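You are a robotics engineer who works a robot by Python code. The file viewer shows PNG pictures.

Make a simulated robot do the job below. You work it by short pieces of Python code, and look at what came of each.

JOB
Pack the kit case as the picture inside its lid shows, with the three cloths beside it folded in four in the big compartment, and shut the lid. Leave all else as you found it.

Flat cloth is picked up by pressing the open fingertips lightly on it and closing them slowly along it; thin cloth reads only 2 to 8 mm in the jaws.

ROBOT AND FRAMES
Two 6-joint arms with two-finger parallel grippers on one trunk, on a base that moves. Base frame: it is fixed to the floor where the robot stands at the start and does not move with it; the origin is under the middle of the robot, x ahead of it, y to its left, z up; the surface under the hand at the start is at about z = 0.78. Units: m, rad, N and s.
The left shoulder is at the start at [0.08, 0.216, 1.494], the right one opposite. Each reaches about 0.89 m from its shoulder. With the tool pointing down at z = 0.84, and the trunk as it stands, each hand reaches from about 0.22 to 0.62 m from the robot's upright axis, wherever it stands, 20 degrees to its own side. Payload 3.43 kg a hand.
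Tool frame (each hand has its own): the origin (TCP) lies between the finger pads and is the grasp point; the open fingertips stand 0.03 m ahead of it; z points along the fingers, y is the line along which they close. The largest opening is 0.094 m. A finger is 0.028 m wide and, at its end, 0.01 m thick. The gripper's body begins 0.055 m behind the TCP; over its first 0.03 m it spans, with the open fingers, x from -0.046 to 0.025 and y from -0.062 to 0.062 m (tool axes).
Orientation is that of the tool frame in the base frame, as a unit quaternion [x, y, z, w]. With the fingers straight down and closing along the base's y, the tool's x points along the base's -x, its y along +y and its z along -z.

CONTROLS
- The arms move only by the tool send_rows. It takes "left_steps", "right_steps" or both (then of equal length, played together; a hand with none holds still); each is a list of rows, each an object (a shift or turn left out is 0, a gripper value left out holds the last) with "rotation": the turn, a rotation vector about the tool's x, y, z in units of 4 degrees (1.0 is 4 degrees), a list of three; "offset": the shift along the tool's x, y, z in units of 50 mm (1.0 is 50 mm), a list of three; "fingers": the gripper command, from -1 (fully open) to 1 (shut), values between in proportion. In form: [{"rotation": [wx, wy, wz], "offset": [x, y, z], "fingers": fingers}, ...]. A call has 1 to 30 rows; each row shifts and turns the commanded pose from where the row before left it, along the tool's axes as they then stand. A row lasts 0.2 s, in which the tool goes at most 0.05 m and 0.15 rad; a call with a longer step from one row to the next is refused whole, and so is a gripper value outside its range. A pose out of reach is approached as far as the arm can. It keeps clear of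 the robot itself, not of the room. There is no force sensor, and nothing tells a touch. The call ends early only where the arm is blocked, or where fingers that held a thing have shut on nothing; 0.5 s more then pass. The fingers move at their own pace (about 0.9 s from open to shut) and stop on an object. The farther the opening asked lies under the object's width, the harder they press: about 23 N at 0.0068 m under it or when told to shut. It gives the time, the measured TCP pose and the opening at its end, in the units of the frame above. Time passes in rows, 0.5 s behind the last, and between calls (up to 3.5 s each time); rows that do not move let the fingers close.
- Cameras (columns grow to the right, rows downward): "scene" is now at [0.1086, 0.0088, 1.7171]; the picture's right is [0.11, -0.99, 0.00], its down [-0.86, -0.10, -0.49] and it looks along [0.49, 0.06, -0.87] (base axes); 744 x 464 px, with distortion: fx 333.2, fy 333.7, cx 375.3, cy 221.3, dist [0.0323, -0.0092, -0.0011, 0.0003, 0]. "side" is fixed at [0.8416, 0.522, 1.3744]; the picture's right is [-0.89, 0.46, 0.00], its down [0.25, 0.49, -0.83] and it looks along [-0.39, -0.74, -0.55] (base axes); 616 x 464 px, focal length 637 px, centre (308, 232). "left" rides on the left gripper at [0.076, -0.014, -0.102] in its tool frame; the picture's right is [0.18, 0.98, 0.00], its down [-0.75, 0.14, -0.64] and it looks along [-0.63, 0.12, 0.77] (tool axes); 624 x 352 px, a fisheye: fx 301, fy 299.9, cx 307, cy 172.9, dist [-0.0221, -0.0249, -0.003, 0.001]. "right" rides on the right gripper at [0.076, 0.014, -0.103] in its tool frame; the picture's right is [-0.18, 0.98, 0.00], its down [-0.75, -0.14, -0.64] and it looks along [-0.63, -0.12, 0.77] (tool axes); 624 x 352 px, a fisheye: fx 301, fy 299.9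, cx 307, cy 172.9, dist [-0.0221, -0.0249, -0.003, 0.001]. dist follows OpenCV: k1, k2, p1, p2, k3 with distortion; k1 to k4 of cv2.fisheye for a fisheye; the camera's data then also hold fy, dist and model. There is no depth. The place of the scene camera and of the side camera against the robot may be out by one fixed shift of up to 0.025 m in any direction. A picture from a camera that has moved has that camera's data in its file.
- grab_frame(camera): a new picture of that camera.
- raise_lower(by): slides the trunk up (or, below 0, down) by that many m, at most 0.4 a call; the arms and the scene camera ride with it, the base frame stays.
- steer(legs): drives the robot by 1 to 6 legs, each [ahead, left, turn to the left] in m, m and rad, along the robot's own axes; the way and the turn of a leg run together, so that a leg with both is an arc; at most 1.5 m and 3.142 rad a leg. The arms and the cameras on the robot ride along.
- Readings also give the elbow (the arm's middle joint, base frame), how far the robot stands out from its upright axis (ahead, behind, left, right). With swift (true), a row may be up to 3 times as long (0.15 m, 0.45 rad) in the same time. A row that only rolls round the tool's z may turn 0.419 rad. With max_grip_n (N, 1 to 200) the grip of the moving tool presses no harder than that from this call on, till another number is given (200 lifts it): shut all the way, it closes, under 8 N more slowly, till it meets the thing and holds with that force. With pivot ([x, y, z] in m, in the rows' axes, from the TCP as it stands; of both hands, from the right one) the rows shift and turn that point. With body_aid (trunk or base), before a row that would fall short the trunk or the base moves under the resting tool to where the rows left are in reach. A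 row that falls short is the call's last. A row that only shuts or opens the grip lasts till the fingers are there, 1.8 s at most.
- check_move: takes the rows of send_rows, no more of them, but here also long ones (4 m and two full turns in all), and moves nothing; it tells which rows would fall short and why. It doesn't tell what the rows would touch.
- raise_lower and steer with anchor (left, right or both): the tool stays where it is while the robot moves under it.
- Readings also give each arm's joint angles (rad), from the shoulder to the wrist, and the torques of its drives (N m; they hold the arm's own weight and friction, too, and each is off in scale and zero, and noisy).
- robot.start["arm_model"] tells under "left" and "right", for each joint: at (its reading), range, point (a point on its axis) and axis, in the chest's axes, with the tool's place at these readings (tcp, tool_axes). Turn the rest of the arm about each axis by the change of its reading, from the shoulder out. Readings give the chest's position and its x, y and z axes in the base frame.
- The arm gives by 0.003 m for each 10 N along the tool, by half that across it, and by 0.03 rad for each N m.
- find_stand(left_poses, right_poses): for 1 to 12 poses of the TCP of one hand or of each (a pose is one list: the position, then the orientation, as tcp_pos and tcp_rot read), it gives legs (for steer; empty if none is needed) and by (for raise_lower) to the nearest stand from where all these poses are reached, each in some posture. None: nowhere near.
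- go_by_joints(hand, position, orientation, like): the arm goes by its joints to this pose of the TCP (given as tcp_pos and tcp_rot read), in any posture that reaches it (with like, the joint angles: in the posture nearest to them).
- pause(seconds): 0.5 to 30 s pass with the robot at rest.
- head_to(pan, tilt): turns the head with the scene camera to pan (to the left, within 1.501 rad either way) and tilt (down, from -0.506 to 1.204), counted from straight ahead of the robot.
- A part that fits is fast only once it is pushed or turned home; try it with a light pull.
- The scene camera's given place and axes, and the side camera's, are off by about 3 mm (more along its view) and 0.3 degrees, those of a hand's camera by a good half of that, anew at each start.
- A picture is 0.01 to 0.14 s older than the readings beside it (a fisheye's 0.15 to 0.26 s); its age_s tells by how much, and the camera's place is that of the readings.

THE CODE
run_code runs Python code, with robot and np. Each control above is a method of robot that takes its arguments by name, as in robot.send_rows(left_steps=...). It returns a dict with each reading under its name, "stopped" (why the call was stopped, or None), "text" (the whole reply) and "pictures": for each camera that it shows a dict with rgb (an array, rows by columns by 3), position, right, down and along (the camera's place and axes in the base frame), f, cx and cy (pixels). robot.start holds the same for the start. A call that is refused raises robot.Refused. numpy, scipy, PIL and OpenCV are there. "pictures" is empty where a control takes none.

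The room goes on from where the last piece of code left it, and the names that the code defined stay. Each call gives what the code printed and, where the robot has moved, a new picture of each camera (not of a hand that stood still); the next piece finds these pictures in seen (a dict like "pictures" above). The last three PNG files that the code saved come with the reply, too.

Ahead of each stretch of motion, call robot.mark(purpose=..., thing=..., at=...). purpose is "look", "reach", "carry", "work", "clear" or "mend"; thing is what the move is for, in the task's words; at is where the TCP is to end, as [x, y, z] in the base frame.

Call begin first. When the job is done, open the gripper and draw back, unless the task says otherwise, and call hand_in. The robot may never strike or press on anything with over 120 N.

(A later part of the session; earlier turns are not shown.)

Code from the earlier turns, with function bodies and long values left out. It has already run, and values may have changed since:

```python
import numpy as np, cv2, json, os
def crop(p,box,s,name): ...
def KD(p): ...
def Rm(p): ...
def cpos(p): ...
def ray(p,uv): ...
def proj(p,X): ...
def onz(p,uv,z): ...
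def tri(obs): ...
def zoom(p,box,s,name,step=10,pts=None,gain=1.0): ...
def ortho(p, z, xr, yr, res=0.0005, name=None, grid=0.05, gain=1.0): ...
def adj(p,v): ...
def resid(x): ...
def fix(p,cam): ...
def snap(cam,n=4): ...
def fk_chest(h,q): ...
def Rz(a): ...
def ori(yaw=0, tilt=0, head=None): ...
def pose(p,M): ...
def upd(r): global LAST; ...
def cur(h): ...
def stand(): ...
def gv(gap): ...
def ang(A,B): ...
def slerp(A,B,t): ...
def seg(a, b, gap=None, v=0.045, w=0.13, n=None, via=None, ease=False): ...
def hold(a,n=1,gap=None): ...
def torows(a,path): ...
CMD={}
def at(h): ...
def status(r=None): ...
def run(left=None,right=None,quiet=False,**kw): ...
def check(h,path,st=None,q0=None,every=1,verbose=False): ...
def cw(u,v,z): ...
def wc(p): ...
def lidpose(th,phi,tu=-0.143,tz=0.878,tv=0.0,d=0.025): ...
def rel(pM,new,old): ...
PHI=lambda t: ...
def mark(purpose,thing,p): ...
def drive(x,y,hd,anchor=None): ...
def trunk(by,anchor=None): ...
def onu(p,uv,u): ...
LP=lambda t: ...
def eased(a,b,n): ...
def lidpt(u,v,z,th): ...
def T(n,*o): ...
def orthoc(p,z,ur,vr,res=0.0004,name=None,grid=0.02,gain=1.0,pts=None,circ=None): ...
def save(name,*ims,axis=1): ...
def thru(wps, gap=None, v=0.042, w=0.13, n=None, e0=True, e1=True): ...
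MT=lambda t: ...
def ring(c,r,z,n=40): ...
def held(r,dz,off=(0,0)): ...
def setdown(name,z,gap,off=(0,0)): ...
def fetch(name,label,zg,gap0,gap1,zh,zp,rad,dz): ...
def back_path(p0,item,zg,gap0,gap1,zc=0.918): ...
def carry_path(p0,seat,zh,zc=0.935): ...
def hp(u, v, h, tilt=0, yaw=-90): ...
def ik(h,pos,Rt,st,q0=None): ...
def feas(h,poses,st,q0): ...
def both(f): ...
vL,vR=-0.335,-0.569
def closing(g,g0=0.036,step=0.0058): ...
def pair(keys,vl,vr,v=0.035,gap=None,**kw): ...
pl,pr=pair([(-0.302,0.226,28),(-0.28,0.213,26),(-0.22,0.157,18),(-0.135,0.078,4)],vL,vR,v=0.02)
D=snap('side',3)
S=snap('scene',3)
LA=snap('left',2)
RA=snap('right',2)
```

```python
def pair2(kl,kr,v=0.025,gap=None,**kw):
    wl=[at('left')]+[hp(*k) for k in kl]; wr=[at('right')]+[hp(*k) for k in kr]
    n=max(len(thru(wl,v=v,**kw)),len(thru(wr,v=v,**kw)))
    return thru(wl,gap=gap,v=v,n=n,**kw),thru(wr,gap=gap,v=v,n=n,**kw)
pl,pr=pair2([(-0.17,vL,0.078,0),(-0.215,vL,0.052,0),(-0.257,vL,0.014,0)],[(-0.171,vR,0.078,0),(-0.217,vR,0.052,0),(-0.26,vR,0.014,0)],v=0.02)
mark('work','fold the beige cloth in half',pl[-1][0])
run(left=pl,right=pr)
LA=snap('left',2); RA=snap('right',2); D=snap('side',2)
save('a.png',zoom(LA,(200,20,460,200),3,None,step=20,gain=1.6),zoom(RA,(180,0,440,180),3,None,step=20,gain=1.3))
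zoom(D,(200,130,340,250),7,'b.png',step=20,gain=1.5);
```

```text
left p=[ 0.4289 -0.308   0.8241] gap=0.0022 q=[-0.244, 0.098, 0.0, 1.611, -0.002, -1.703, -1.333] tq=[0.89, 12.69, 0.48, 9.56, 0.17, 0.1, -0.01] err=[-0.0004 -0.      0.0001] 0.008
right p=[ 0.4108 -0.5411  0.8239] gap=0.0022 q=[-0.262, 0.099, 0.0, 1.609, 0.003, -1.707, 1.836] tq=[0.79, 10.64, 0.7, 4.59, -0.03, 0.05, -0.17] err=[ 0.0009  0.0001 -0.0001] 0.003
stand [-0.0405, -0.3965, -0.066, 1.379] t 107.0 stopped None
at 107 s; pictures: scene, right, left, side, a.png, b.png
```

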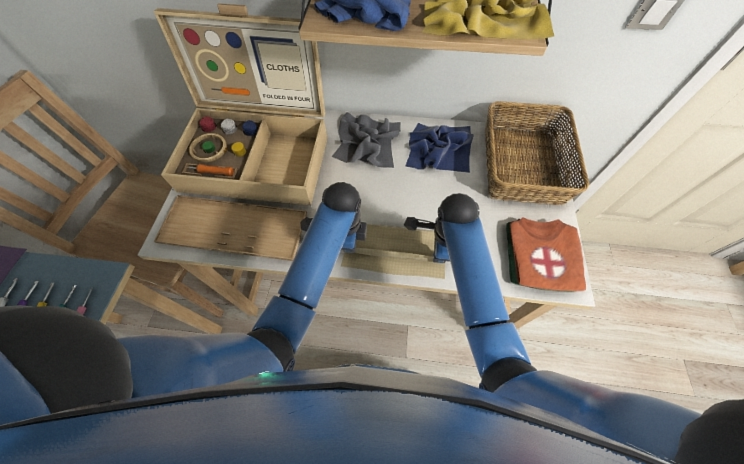

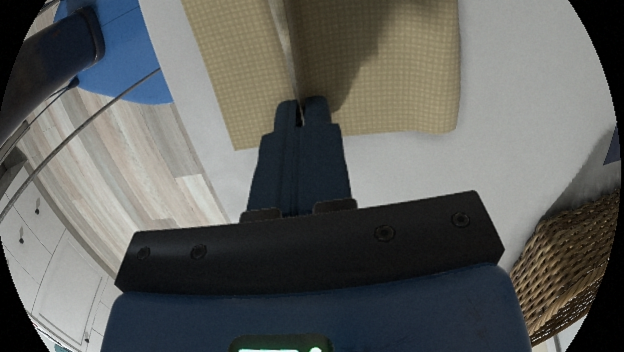

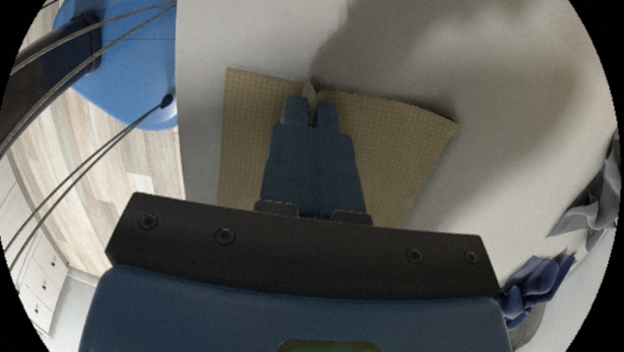

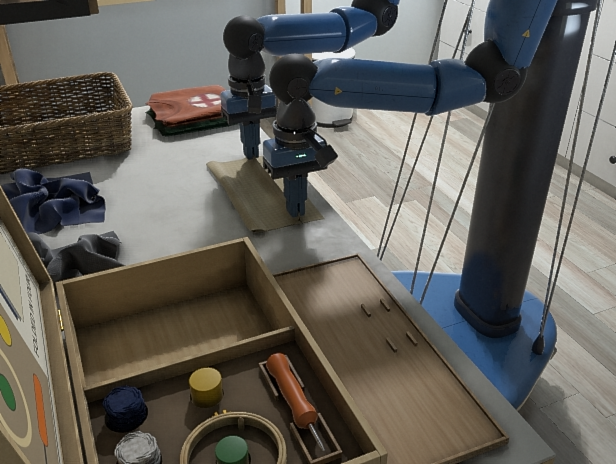

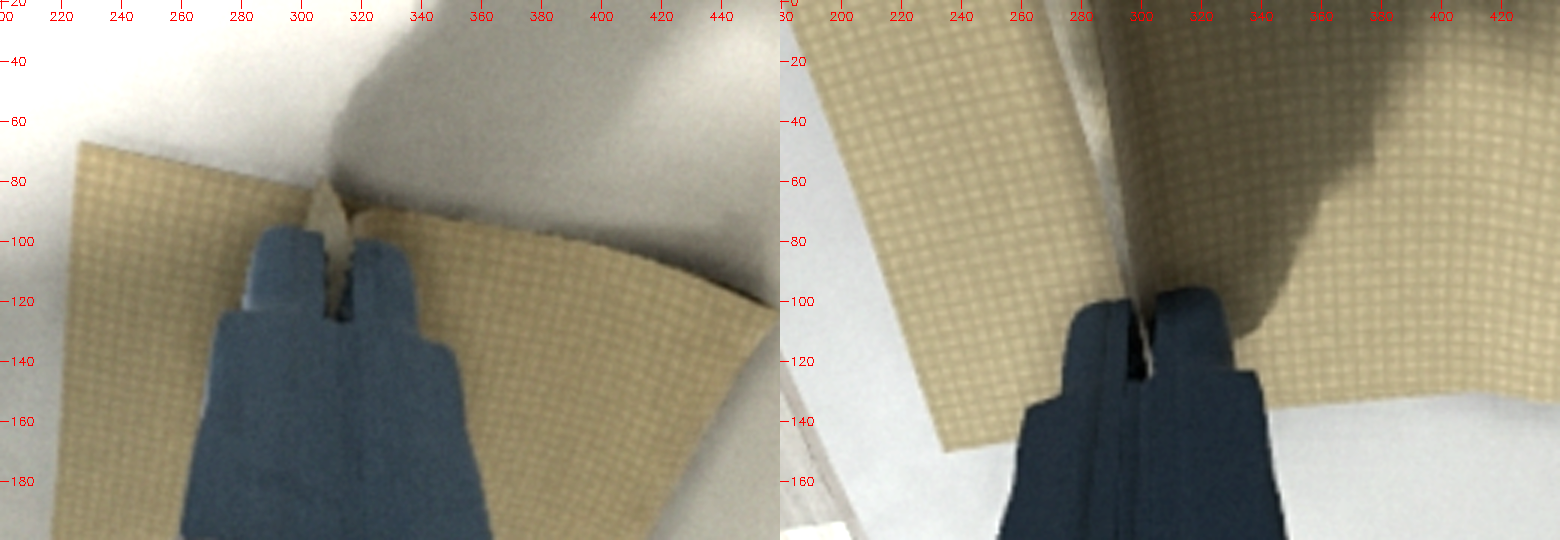

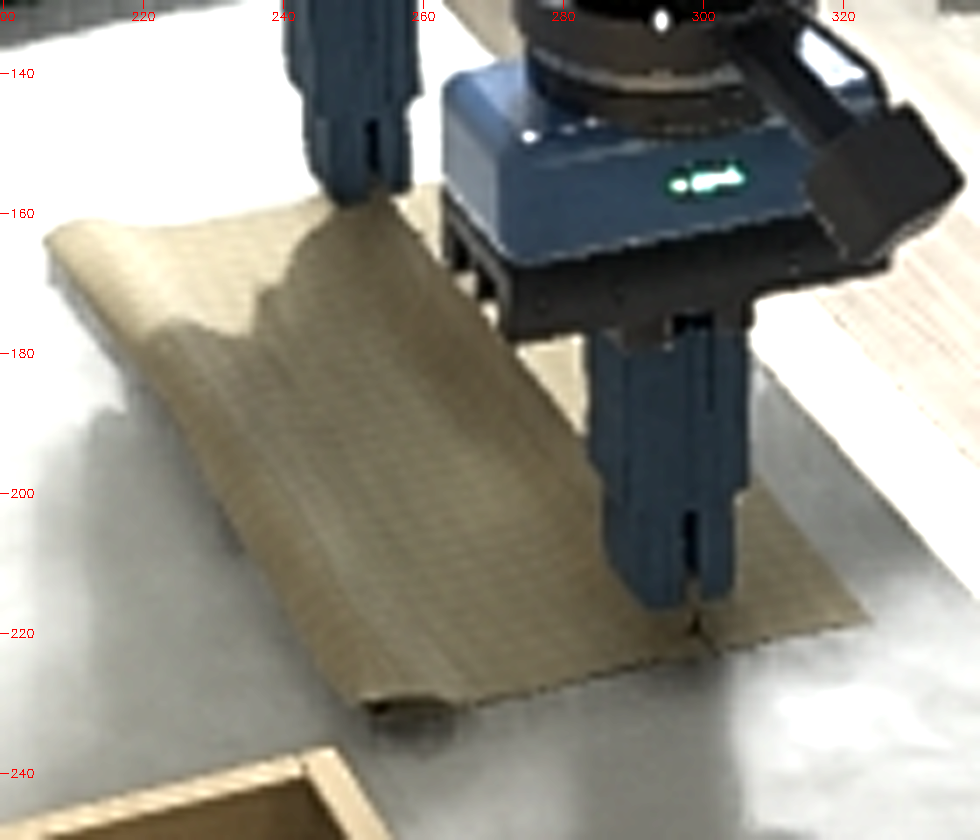

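```python
a,b=at('left'),at('right')
pl=hold(a,1,0.06)+thru([a,hp(-0.255,vL,0.07,0)],v=0.03); pr=hold(b,1,0.06)+thru([b,hp(-0.258,vR,0.07,0)],v=0.03)
mark('clear','beige cloth',pl[-1][0])
run(left=pl,right=pr)
LA=snap('left',2); RA=snap('right',2); D=snap('side',2); S=snap('scene',3)
save('a.png',zoom(LA,(200,0,460,180),3,None,step=20,gain=1.6),zoom(RA,(180,0,440,180),3,None,step=20,gain=1.3))
zoom(D,(200,130,340,250),7,'b.png',step=20,gain=1.5);
```

```text
left p=[ 0.4302 -0.3076  0.88  ] gap=0.0603 q=[-0.243, 0.117, 0.0, 1.765, -0.002, -1.874, -1.335] tq=[0.32, 12.74, 0.29, 10.02, 0.18, 0.19, -0.1] err=[-0.0011  0.0005 -0.    ] 0.009
right p=[ 0.4125 -0.5411  0.88  ] gap=0.0603 q=[-0.262, 0.12, 0.0, 1.761, 0.003, -1.878, 1.836] tq=[0.63, 11.07, 0.91, 4.32, 0.0, -0.03, -0.17] err=[ 0.0006  0.0002 -0.    ] 0.006
stand [-0.0405, -0.3965, -0.066, 1.3789] t 109.4 stopped None
at 109 s; pictures: scene, right, left, side, a.png, b.png
```

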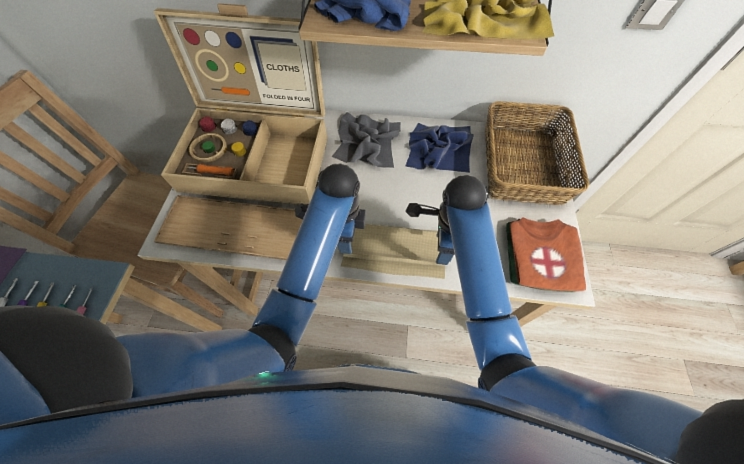

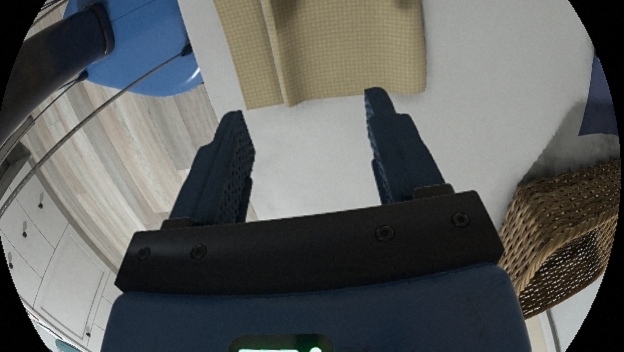

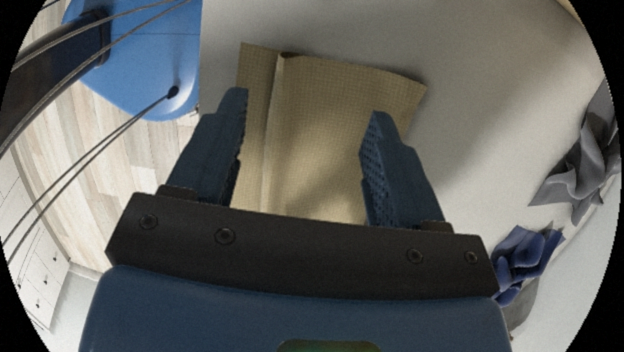

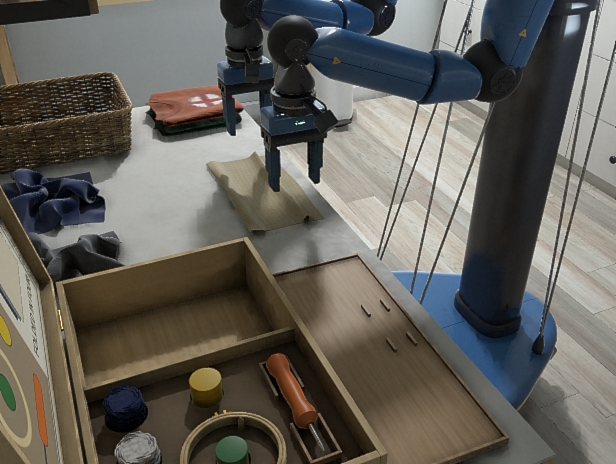

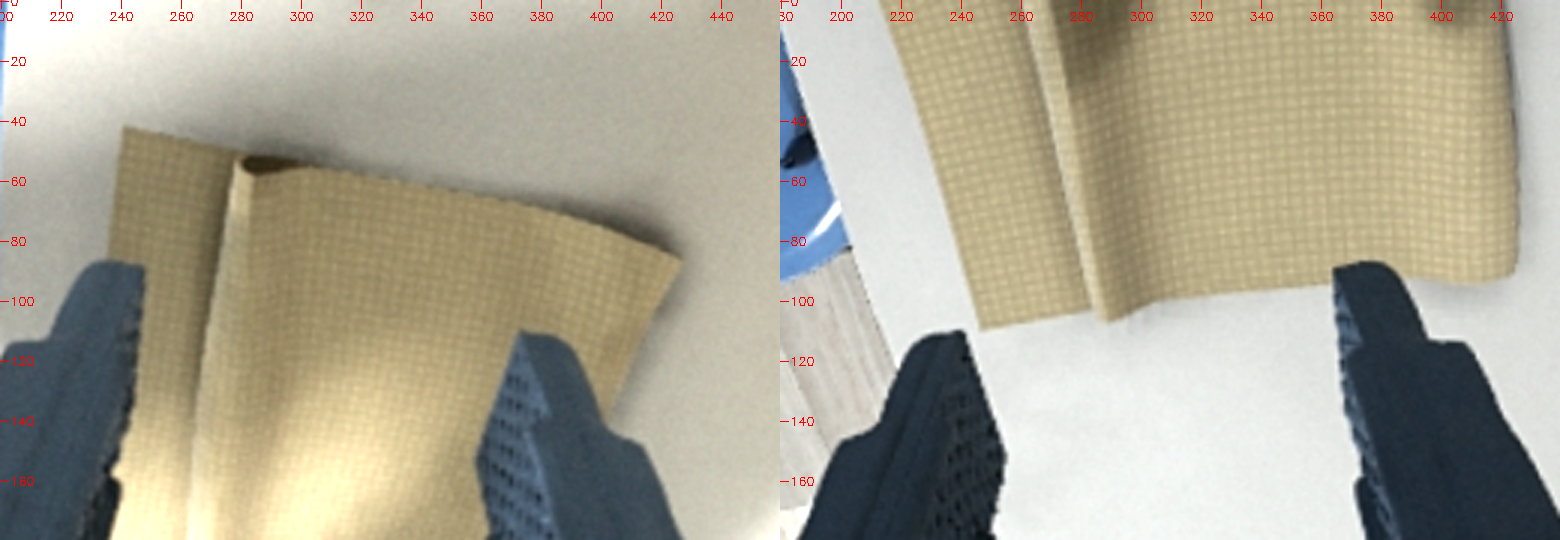

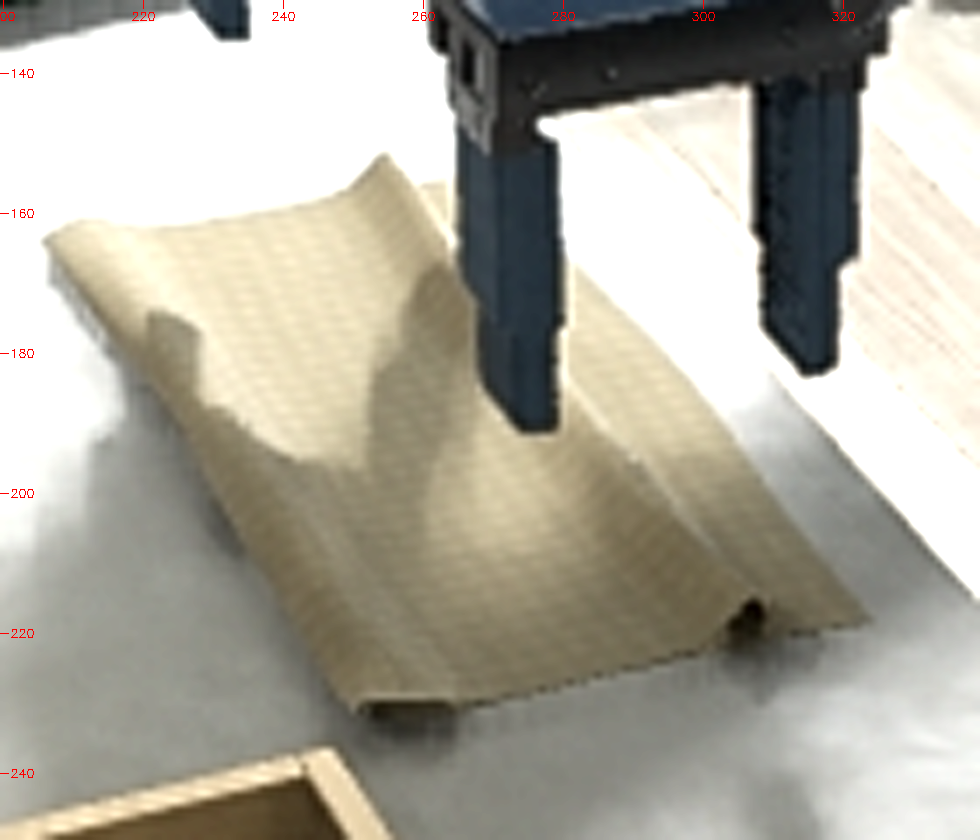

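```python
T('apex L',(LA,(280.5,56)),(D,(307.7,215.5)))
T('apex R',(RA,(289.5,106.5)),(D,(254.7,151.7)))
T('bot L',(LA,(240.7,42)),(D,(324,218.5)))
T('fold L',(LA,(427,86)),(D,(249.5,231)))
T('fold R',(RA,(424.5,89)),(D,(205.8,164)))
print(wc(onz(RA,(246.5,109.5),0.781)))
save('a.png',zoom(LA,(265,35,325,75),12,None,step=10,gain=2.2),zoom(D,(280,200,340,240),12,None,step=10,gain=2.2))
```

```text
apex L [ 0.4114 -0.2943  0.7911] [-0.2757 -0.3226  0.7911] [[0.9, 0.7], [0.4, 0.0]]
apex R [ 0.3951 -0.559   0.7916] [-0.2735 -0.5878  0.7916] [[-1.1, -0.1], [-0.4, -0.0]]
bot L [ 0.3824 -0.2891  0.7797] [-0.305  -0.3195  0.7797] [[1.1, 0.6], [0.5, -0.0]]
fold L [ 0.5172 -0.3009  0.7889] [-0.1698 -0.3219  0.7889] [[-0.6, -0.8], [-0.4, -0.3]]
fold R [ 0.4961 -0.5695  0.7842] [-0.172  -0.5913  0.7842] [[-1.5, -0.9], [-0.7, -0.4]]
[-0.3073 -0.5891  0.781 ]
at 109 s; pictures: a.png
```

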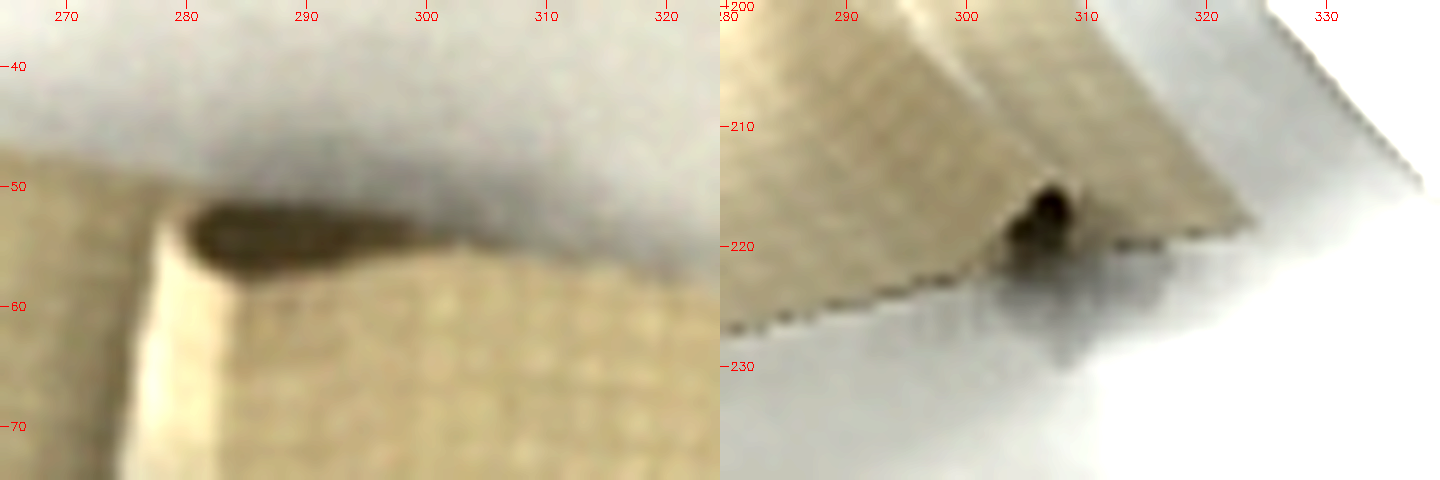

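```python
CMD.clear(); vL,vR=-0.338,-0.572
gl,gr=hp(-0.273,vL,0.004),hp(-0.272,vR,0.004)
mark('mend','tucked edge of the beige cloth',gl[0])
pl,pr=pair2([(-0.272,vL,0.03,0),(-0.273,vL,0.004,0)],[(-0.271,vR,0.03,0),(-0.272,vR,0.004,0)],v=0.02,gap=0.028)
run(left=pl+hold(gl,1)+hold(gl,1,0.0),right=pr+hold(gr,1)+hold(gr,1,0.0))
pl,pr=pair2([(-0.266,vL,0.026,0)],[(-0.266,vR,0.026,0)],v=0.015)
run(left=pl,right=pr)
LA=snap('left',2); RA=snap('right',2); D=snap('side',2)
save('a.png',zoom(LA,(200,20,460,200),3,None,step=20,gain=1.6),zoom(RA,(180,0,440,180),3,None,step=20,gain=1.3))
zoom(D,(200,130,340,250),7,'b.png',step=20,gain=1.5);
```

```text
left p=[ 0.4133 -0.3102  0.8142] gap=0.0022 q=[-0.264, 0.066, 0.0, 1.62, -0.005, -1.693, -1.307] tq=[0.79, 11.85, 0.42, 9.99, 0.15, 0.19, -0.13] err=[ 0.0002 -0.0004  0.0002] 0.011
right p=[ 0.3975 -0.5435  0.8145] gap=0.0022 q=[-0.267, 0.063, 0.0, 1.625, -0.005, -1.688, 1.84] tq=[0.75, 10.08, 0.85, 4.48, -0.01, 0.03, -0.16] err=[-0.0003 -0.0002  0.0005] 0.006
stand [-0.0405, -0.3965, -0.066, 1.3789] t 111.7 stopped None
left p=[ 0.4203 -0.31    0.8363] gap=0.0022 q=[-0.258, 0.086, 0.0, 1.665, -0.005, -1.759, -1.312] tq=[1.13, 12.35, 0.93, 10.05, 0.18, 0.17, -0.07] err=[0.0002 0.0003 0.0003] 0.011
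right p=[ 0.4029 -0.5443  0.8359] gap=0.0022 q=[-0.264, 0.079, 0.0, 1.672, -0.005, -1.752, 1.834] tq=[0.7, 10.55, 0.79, 4.36, -0.02, 0.1, -0.17] err=[-0.0008 -0.0005 -0.0001] 0.006
stand [-0.0405, -0.3965, -0.066, 1.3789] t 112.7 stopped None
at 113 s; pictures: scene, right, left, side, a.png, b.png
```

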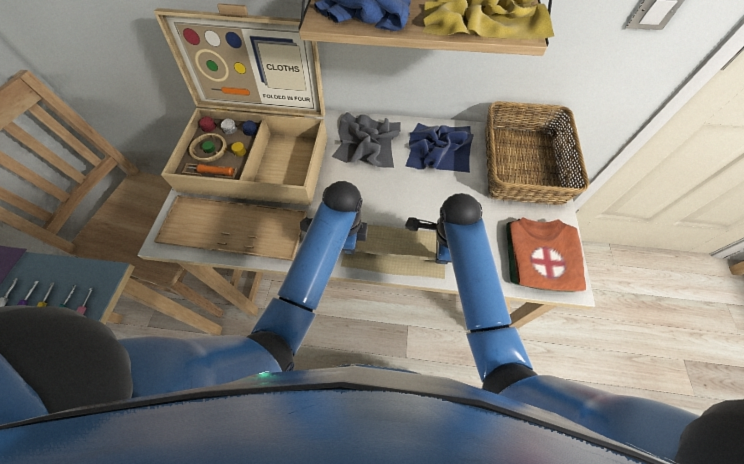

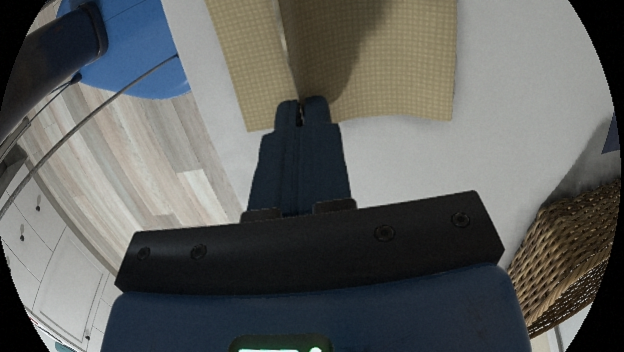

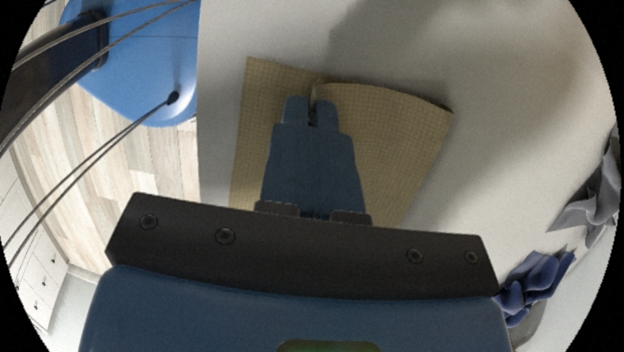

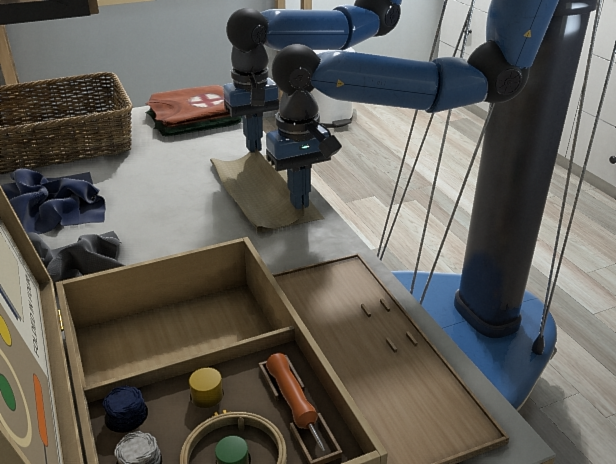

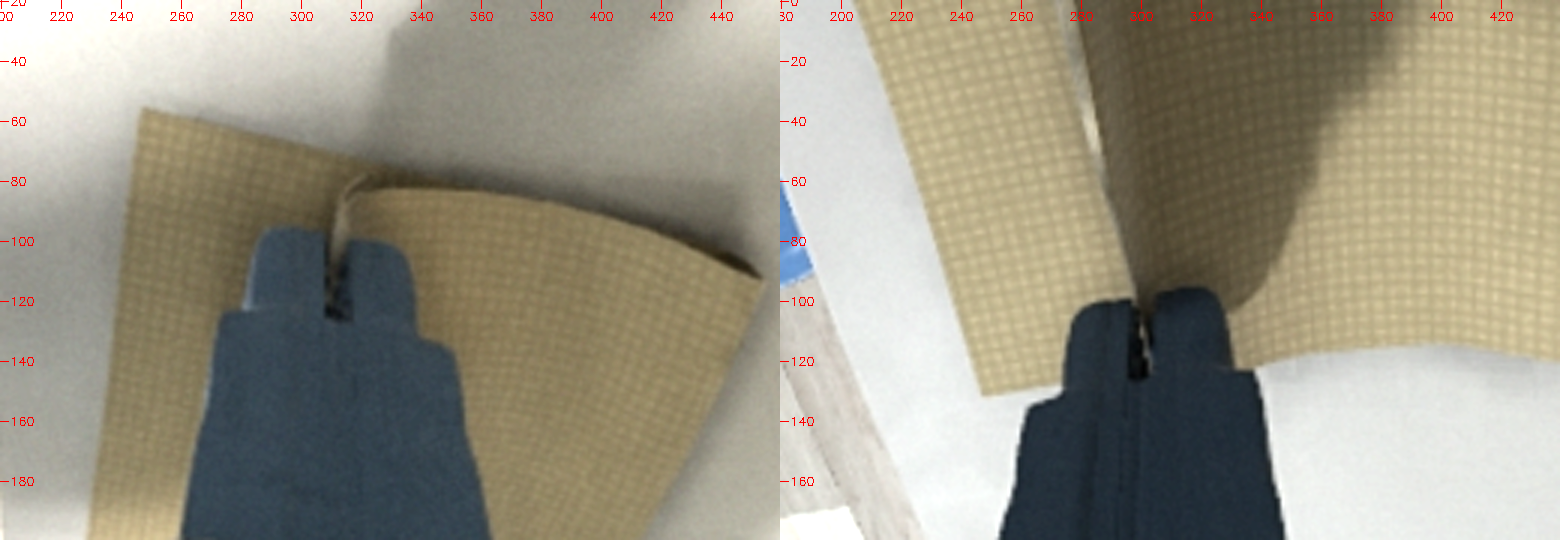

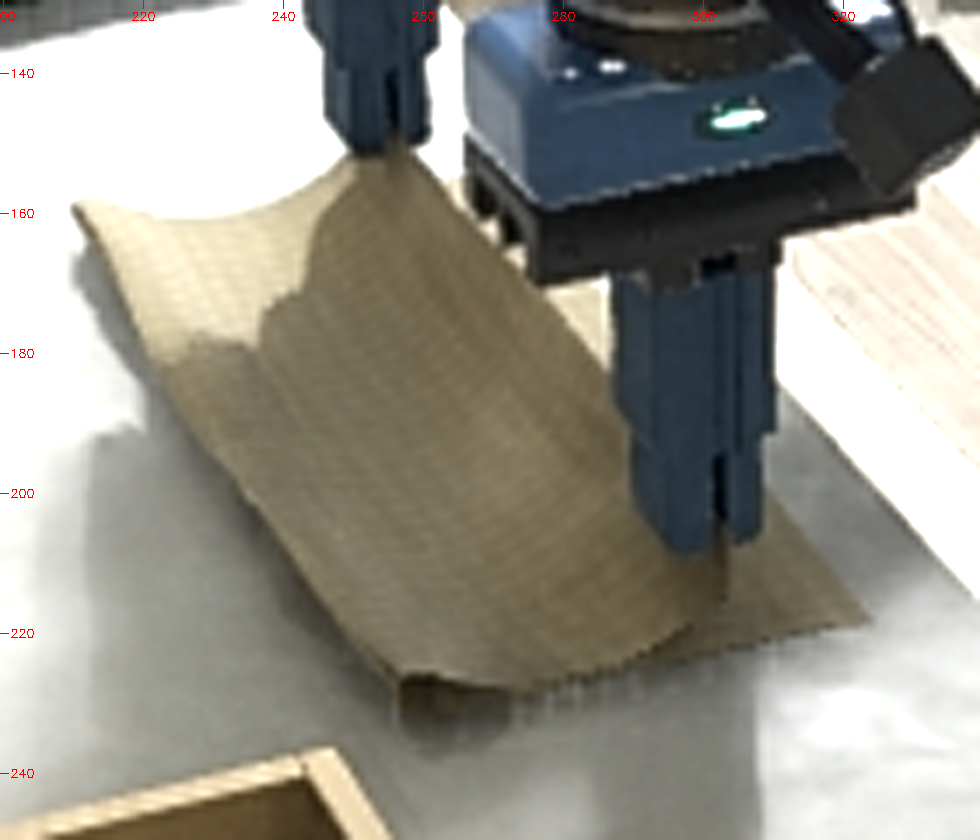

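```python
LA=snap('left',8); RA=snap('right',8); D=snap('side',8); S=snap('scene',6)
save('a.png',zoom(LA,(290,60,350,110),12,None,step=10,gain=2.4),zoom(D,(275,190,335,240),12,None,step=10,gain=2.4))
save('b.png',zoom(RA,(250,0,330,110),7,None,step=10,gain=1.5),zoom(S,(335,210,455,320),7,None,step=10,gain=1.2))
T('flap tip',(LA,(322,78)),(D,(298,218.5)))
```

```text
flap tip [ 0.4275 -0.2947  0.7887] [-0.2597 -0.3219  0.7887] [[3.6, 3.9], [1.6, 0.5]]
at 113 s; pictures: a.png, b.png
```

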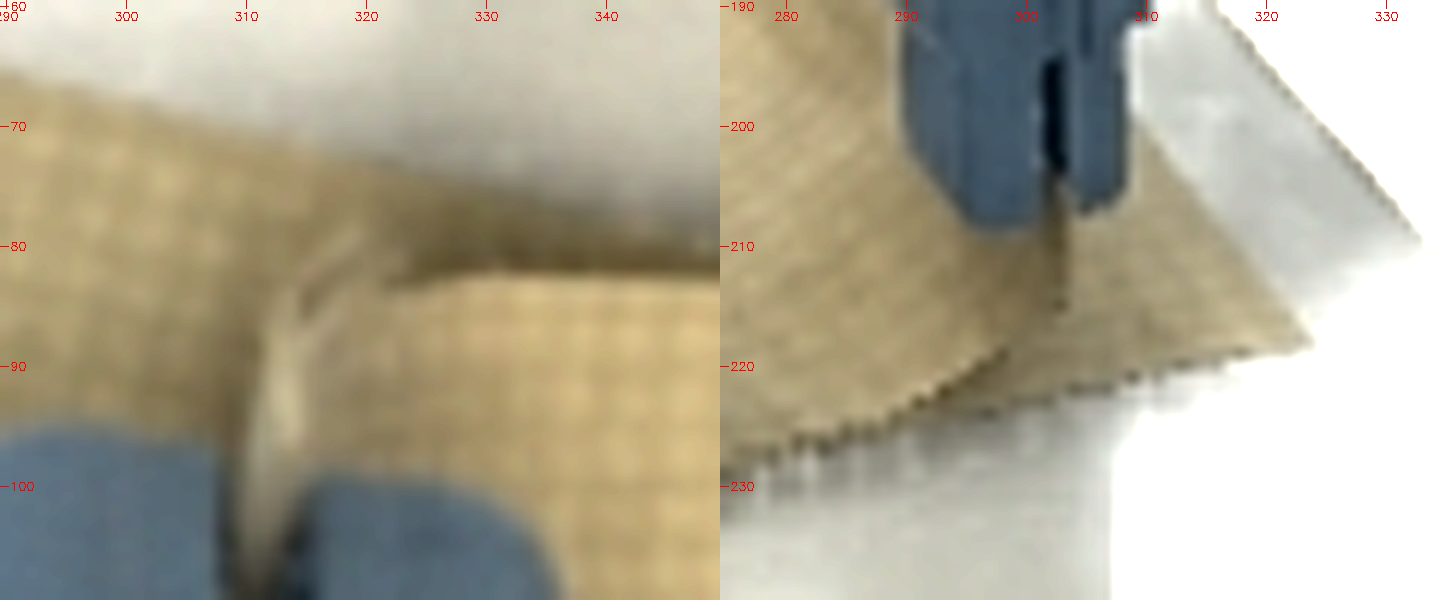

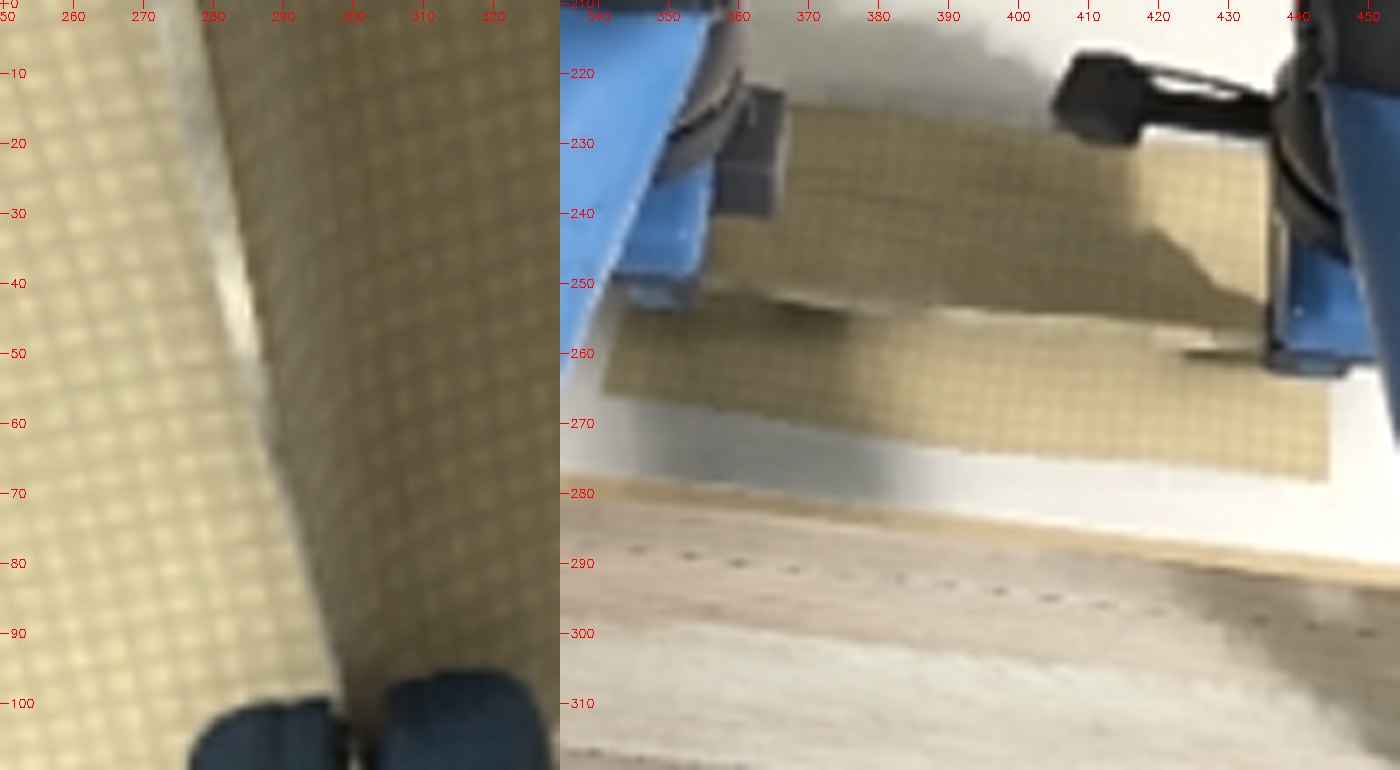

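```python
ks=[(-0.269,0.0195),(-0.258,0.016),(-0.247,0.0105),(-0.239,0.0042)]
pl,pr=pair2([(u,vL,h,0) for u,h in ks],[(u,vR,h,0) for u,h in ks],v=0.008)
run(left=pl,right=pr)
LA=snap('left',3); RA=snap('right',3); D=snap('side',3)
save('a.png',zoom(LA,(220,40,400,160),4,None,step=20,gain=1.8),zoom(RA,(200,0,380,120),4,None,step=20,gain=1.3))
zoom(D,(200,130,340,250),7,'b.png',step=20,gain=1.5);
```

```text
left p=[ 0.4471 -0.3121  0.8147] gap=0.0022 q=[-0.243, 0.159, 0.0, 1.504, -0.005, -1.672, -1.328] tq=[0.47, 12.23, 0.6, 9.56, 0.15, 0.2, -0.09] err=[0.0001 0.0001 0.0005] 0.009
right p=[ 0.4302 -0.5462  0.8151] gap=0.0022 q=[-0.244, 0.152, 0.0, 1.515, -0.005, -1.667, 1.817] tq=[0.23, 10.5, 0.8, 4.5, -0.07, 0.08, -0.13] err=[-0.0005 -0.0006  0.0009] 0.004
stand [-0.0405, -0.3965, -0.066, 1.3789] t 114.8 stopped None
at 115 s; pictures: scene, right, left, side, a.png, b.png
```

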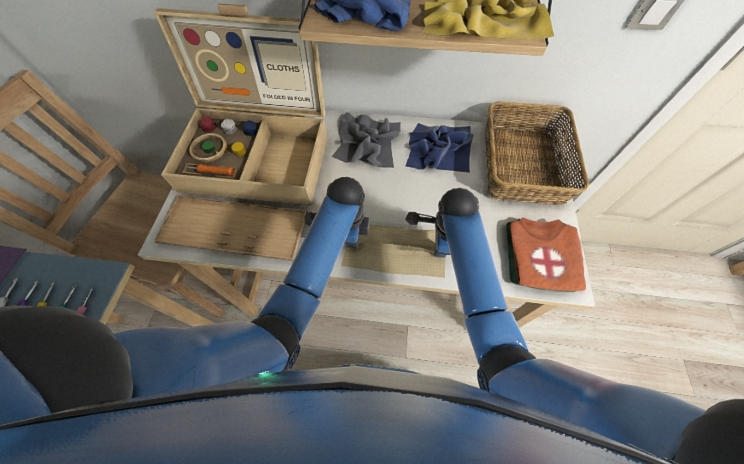

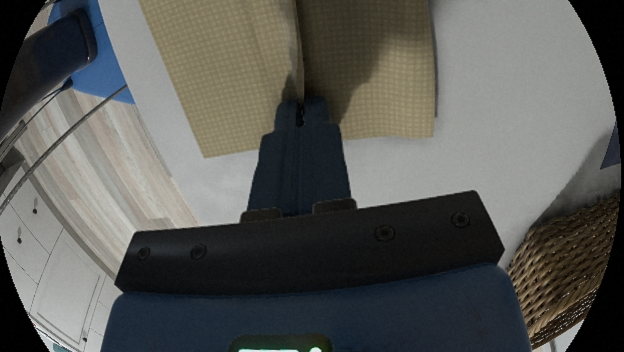

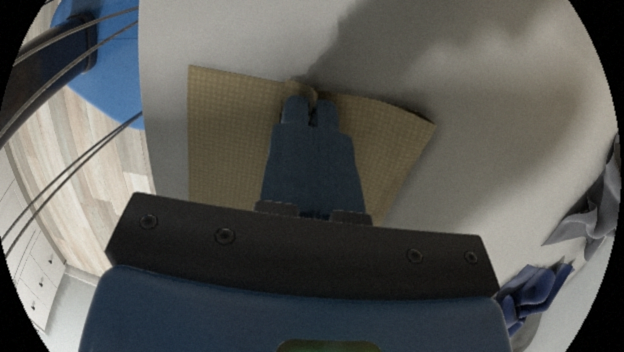

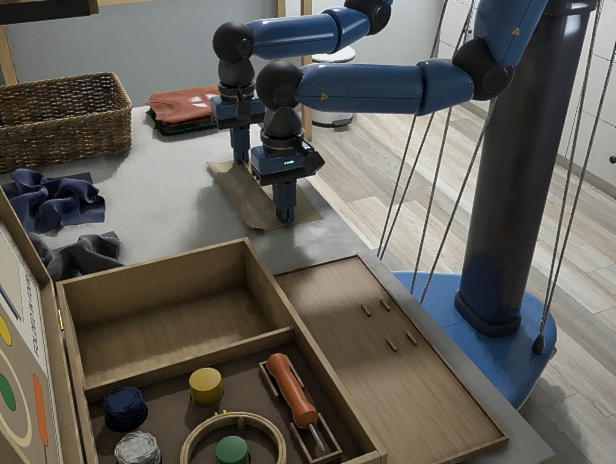

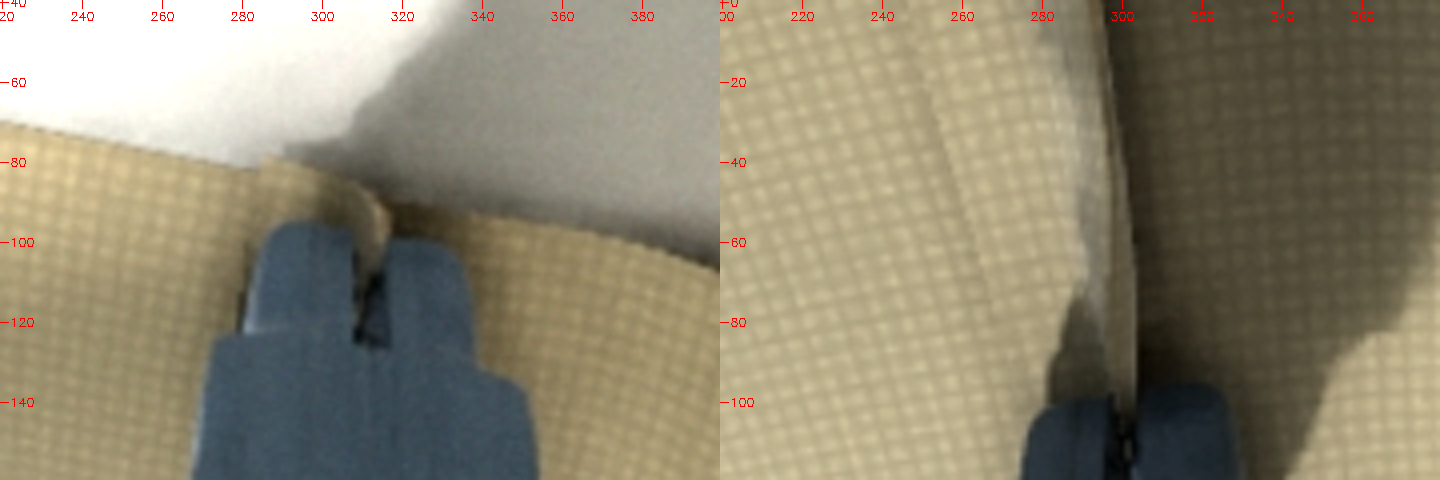

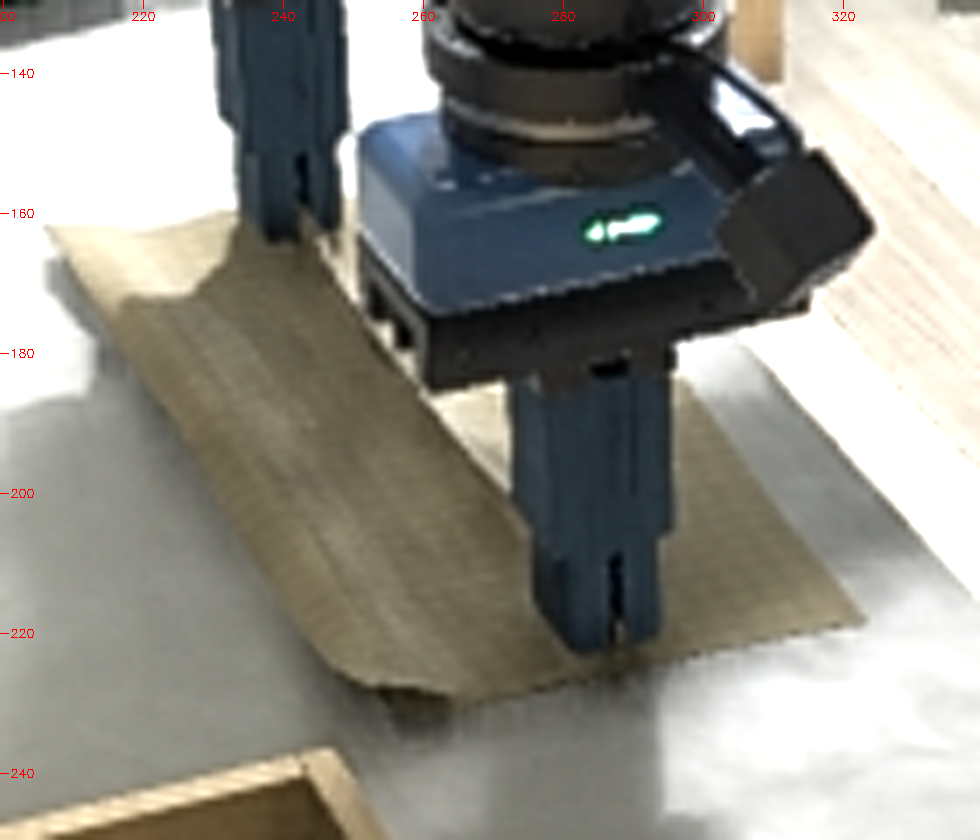

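```python
pl,pr=pair2([(-0.274,vL,0.0045,0)],[(-0.276,vR,0.0045,0)],v=0.01)
run(left=pl,right=pr)
LA=snap('left',3); RA=snap('right',3); D=snap('side',3)
save('a.png',orthoc(LA,0.783,(-0.33,-0.14),(-0.40,-0.29),0.0002,grid=0.01,gain=1.6),orthoc(RA,0.783,(-0.33,-0.14),(-0.61,-0.5),0.0002,grid=0.01,gain=1.3))
zoom(D,(200,130,340,250),7,'b.png',step=20,gain=1.5);
```

```text
left p=[ 0.4127 -0.3098  0.8148] gap=0.0022 q=[-0.264, 0.065, 0.0, 1.623, -0.003, -1.695, -1.307] tq=[0.38, 10.55, 0.7, 9.58, 0.08, 0.2, -0.09] err=[ 0.0006 -0.      0.0003] 0.009
right p=[ 0.3934 -0.543   0.8147] gap=0.0022 q=[-0.271, 0.051, 0.0, 1.637, -0.005, -1.689, 1.843] tq=[0.62, 9.19, 0.86, 3.66, 0.05, -0.11, -0.18] err=[-0.0004  0.0001  0.0002] 0.004
stand [-0.0405, -0.3965, -0.066, 1.379] t 116.3 stopped None
at 116 s; pictures: scene, right, left, side, a.png, b.png
```

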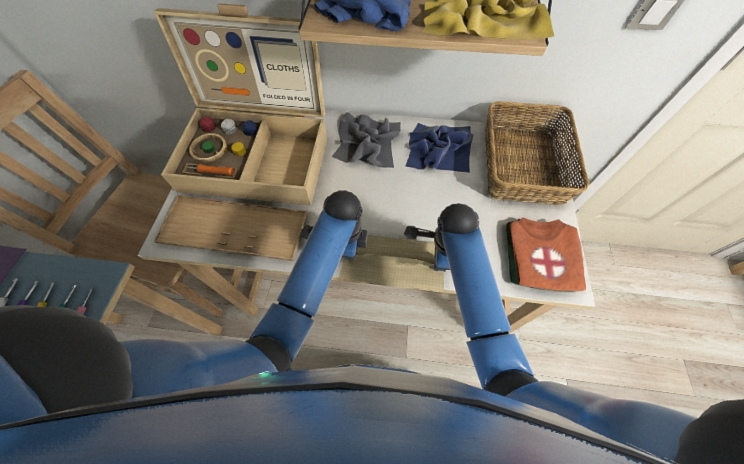

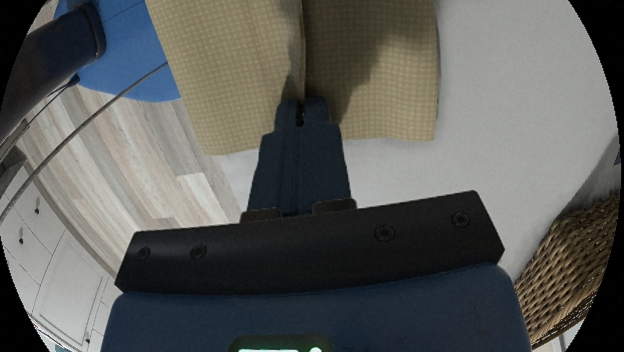

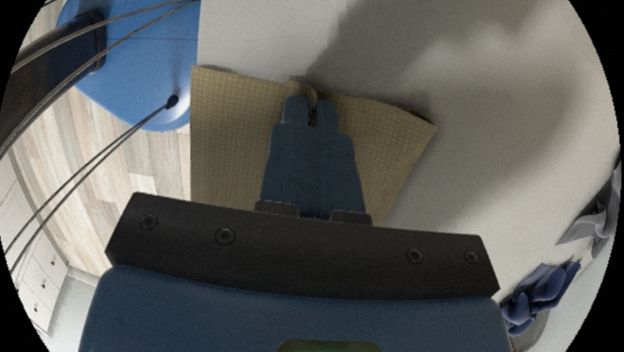

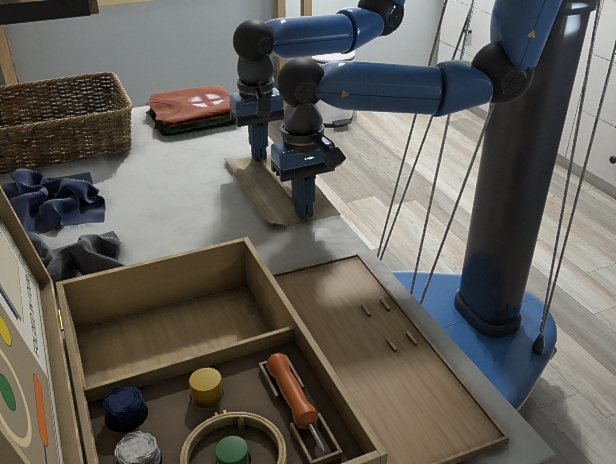

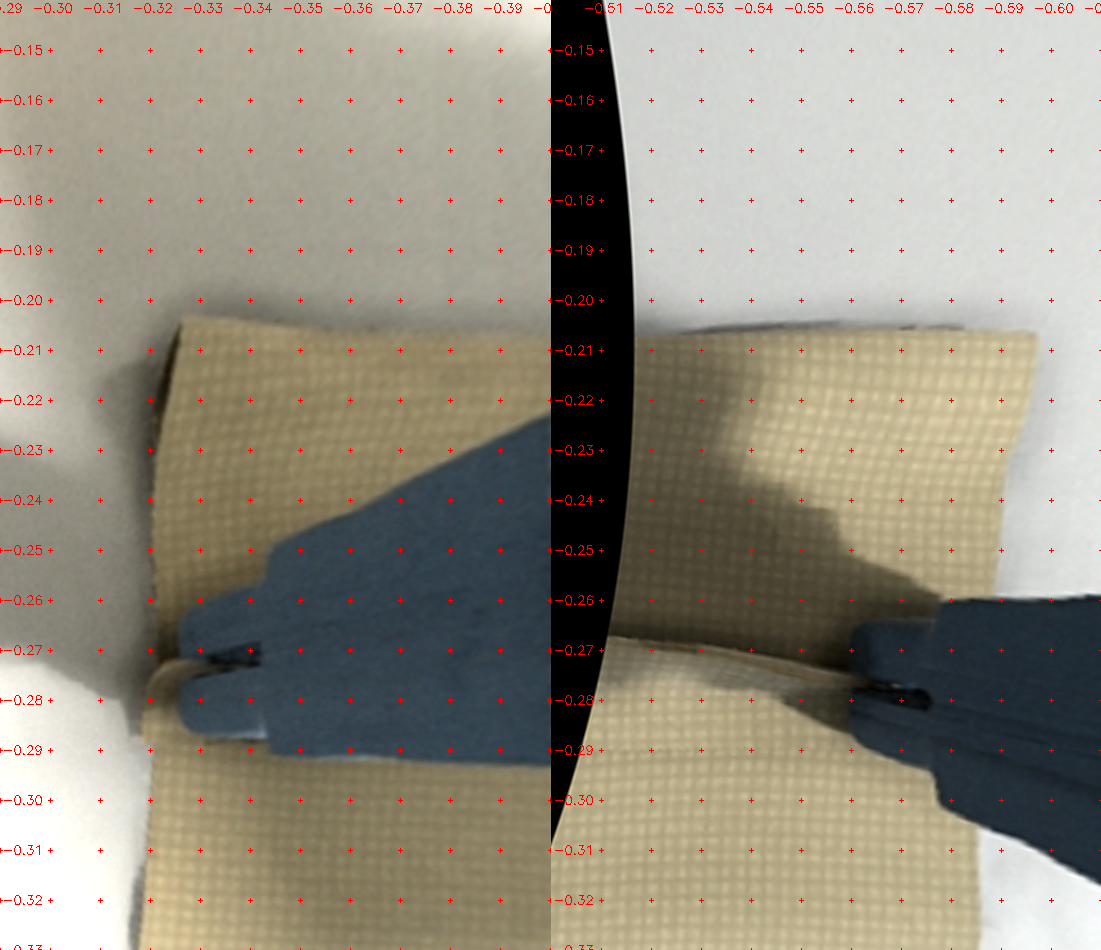

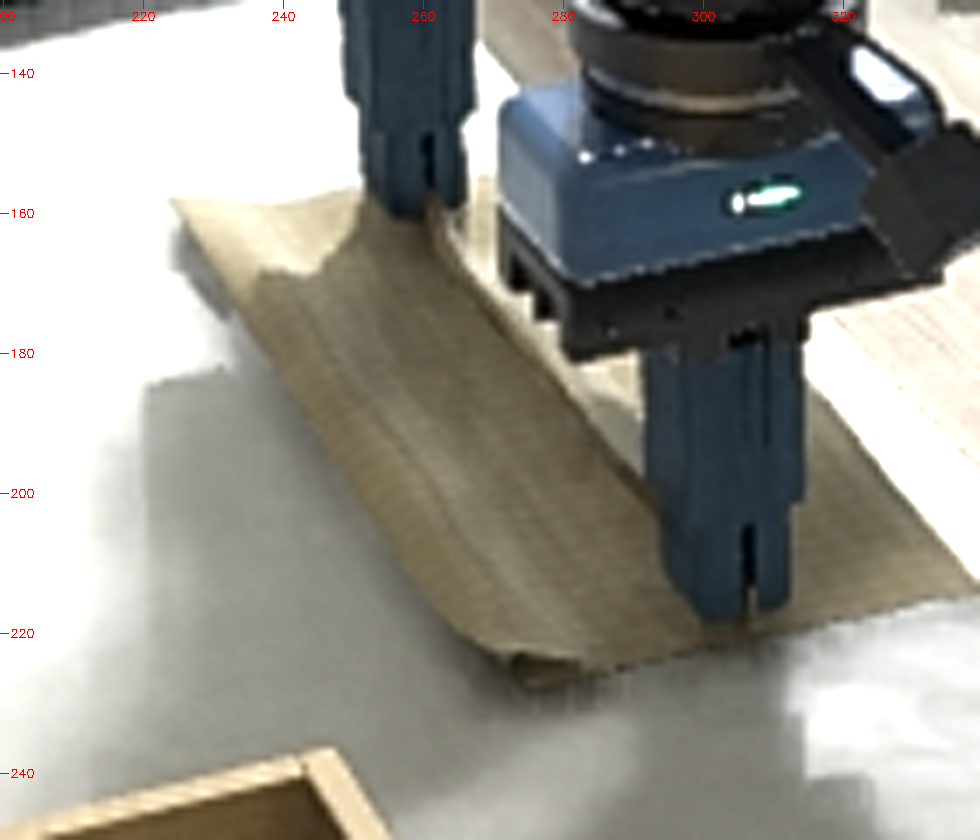

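```python
pl,pr=pair([(-0.262,0.05,3),(-0.245,0.12,12),(-0.215,0.19,20),(-0.19,0.243,26)],vL,vR,v=0.028)
check('left',pl); check('right',pr)
mark('mend','hang the beige cloth out again',pl[-1][0])
run(left=pl,right=pr)
D=snap('side',3); S=snap('scene',3); LA=snap('left',2); RA=snap('right',2)
zoom(D,(120,20,370,280),4,'a.png',step=20,gain=1.2)
save('b.png',zoom(LA,(180,0,400,180),3.5,None,step=20,gain=1.5),zoom(RA,(180,0,400,180),3.5,None,step=20,gain=1.3))
```

```text
left rows 11 worst 0.0000 qmin [-0.28  0.06  0.    1.67 -0.13 -1.93 -1.37] qmax [-0.26  0.21  0.    2.16 -0.   -1.72 -1.31] elbow zmin 1.02 max dq 0.08
right rows 11 worst 0.0000 qmin [-0.28  0.06  0.    1.67 -0.13 -1.93  1.78] qmax [-0.26  0.21  0.    2.16 -0.   -1.72  1.84] elbow zmin 1.02 max dq 0.08
left p=[ 0.4848 -0.3156  1.05  ] gap=0.0022 q=[-0.276, 0.218, 0.0, 2.152, -0.126, -1.934, -1.372] tq=[0.64, 12.95, 0.56, 9.21, 0.05, 0.73, -0.13] err=[ 0.002  -0.0009  0.    ] 0.006
right p=[ 0.4667 -0.5479  1.0505] gap=0.0022 q=[-0.281, 0.213, 0.0, 2.161, -0.131, -1.936, 1.782] tq=[0.1, 11.0, 0.78, 3.89, -0.21, 0.61, -0.1] err=[0.0003 0.0002 0.0005] 0.004
stand [-0.0405, -0.3965, -0.066, 1.3789] t 118.8 stopped None
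at 120 s; pictures: scene, right, left, side, a.png, b.png
```

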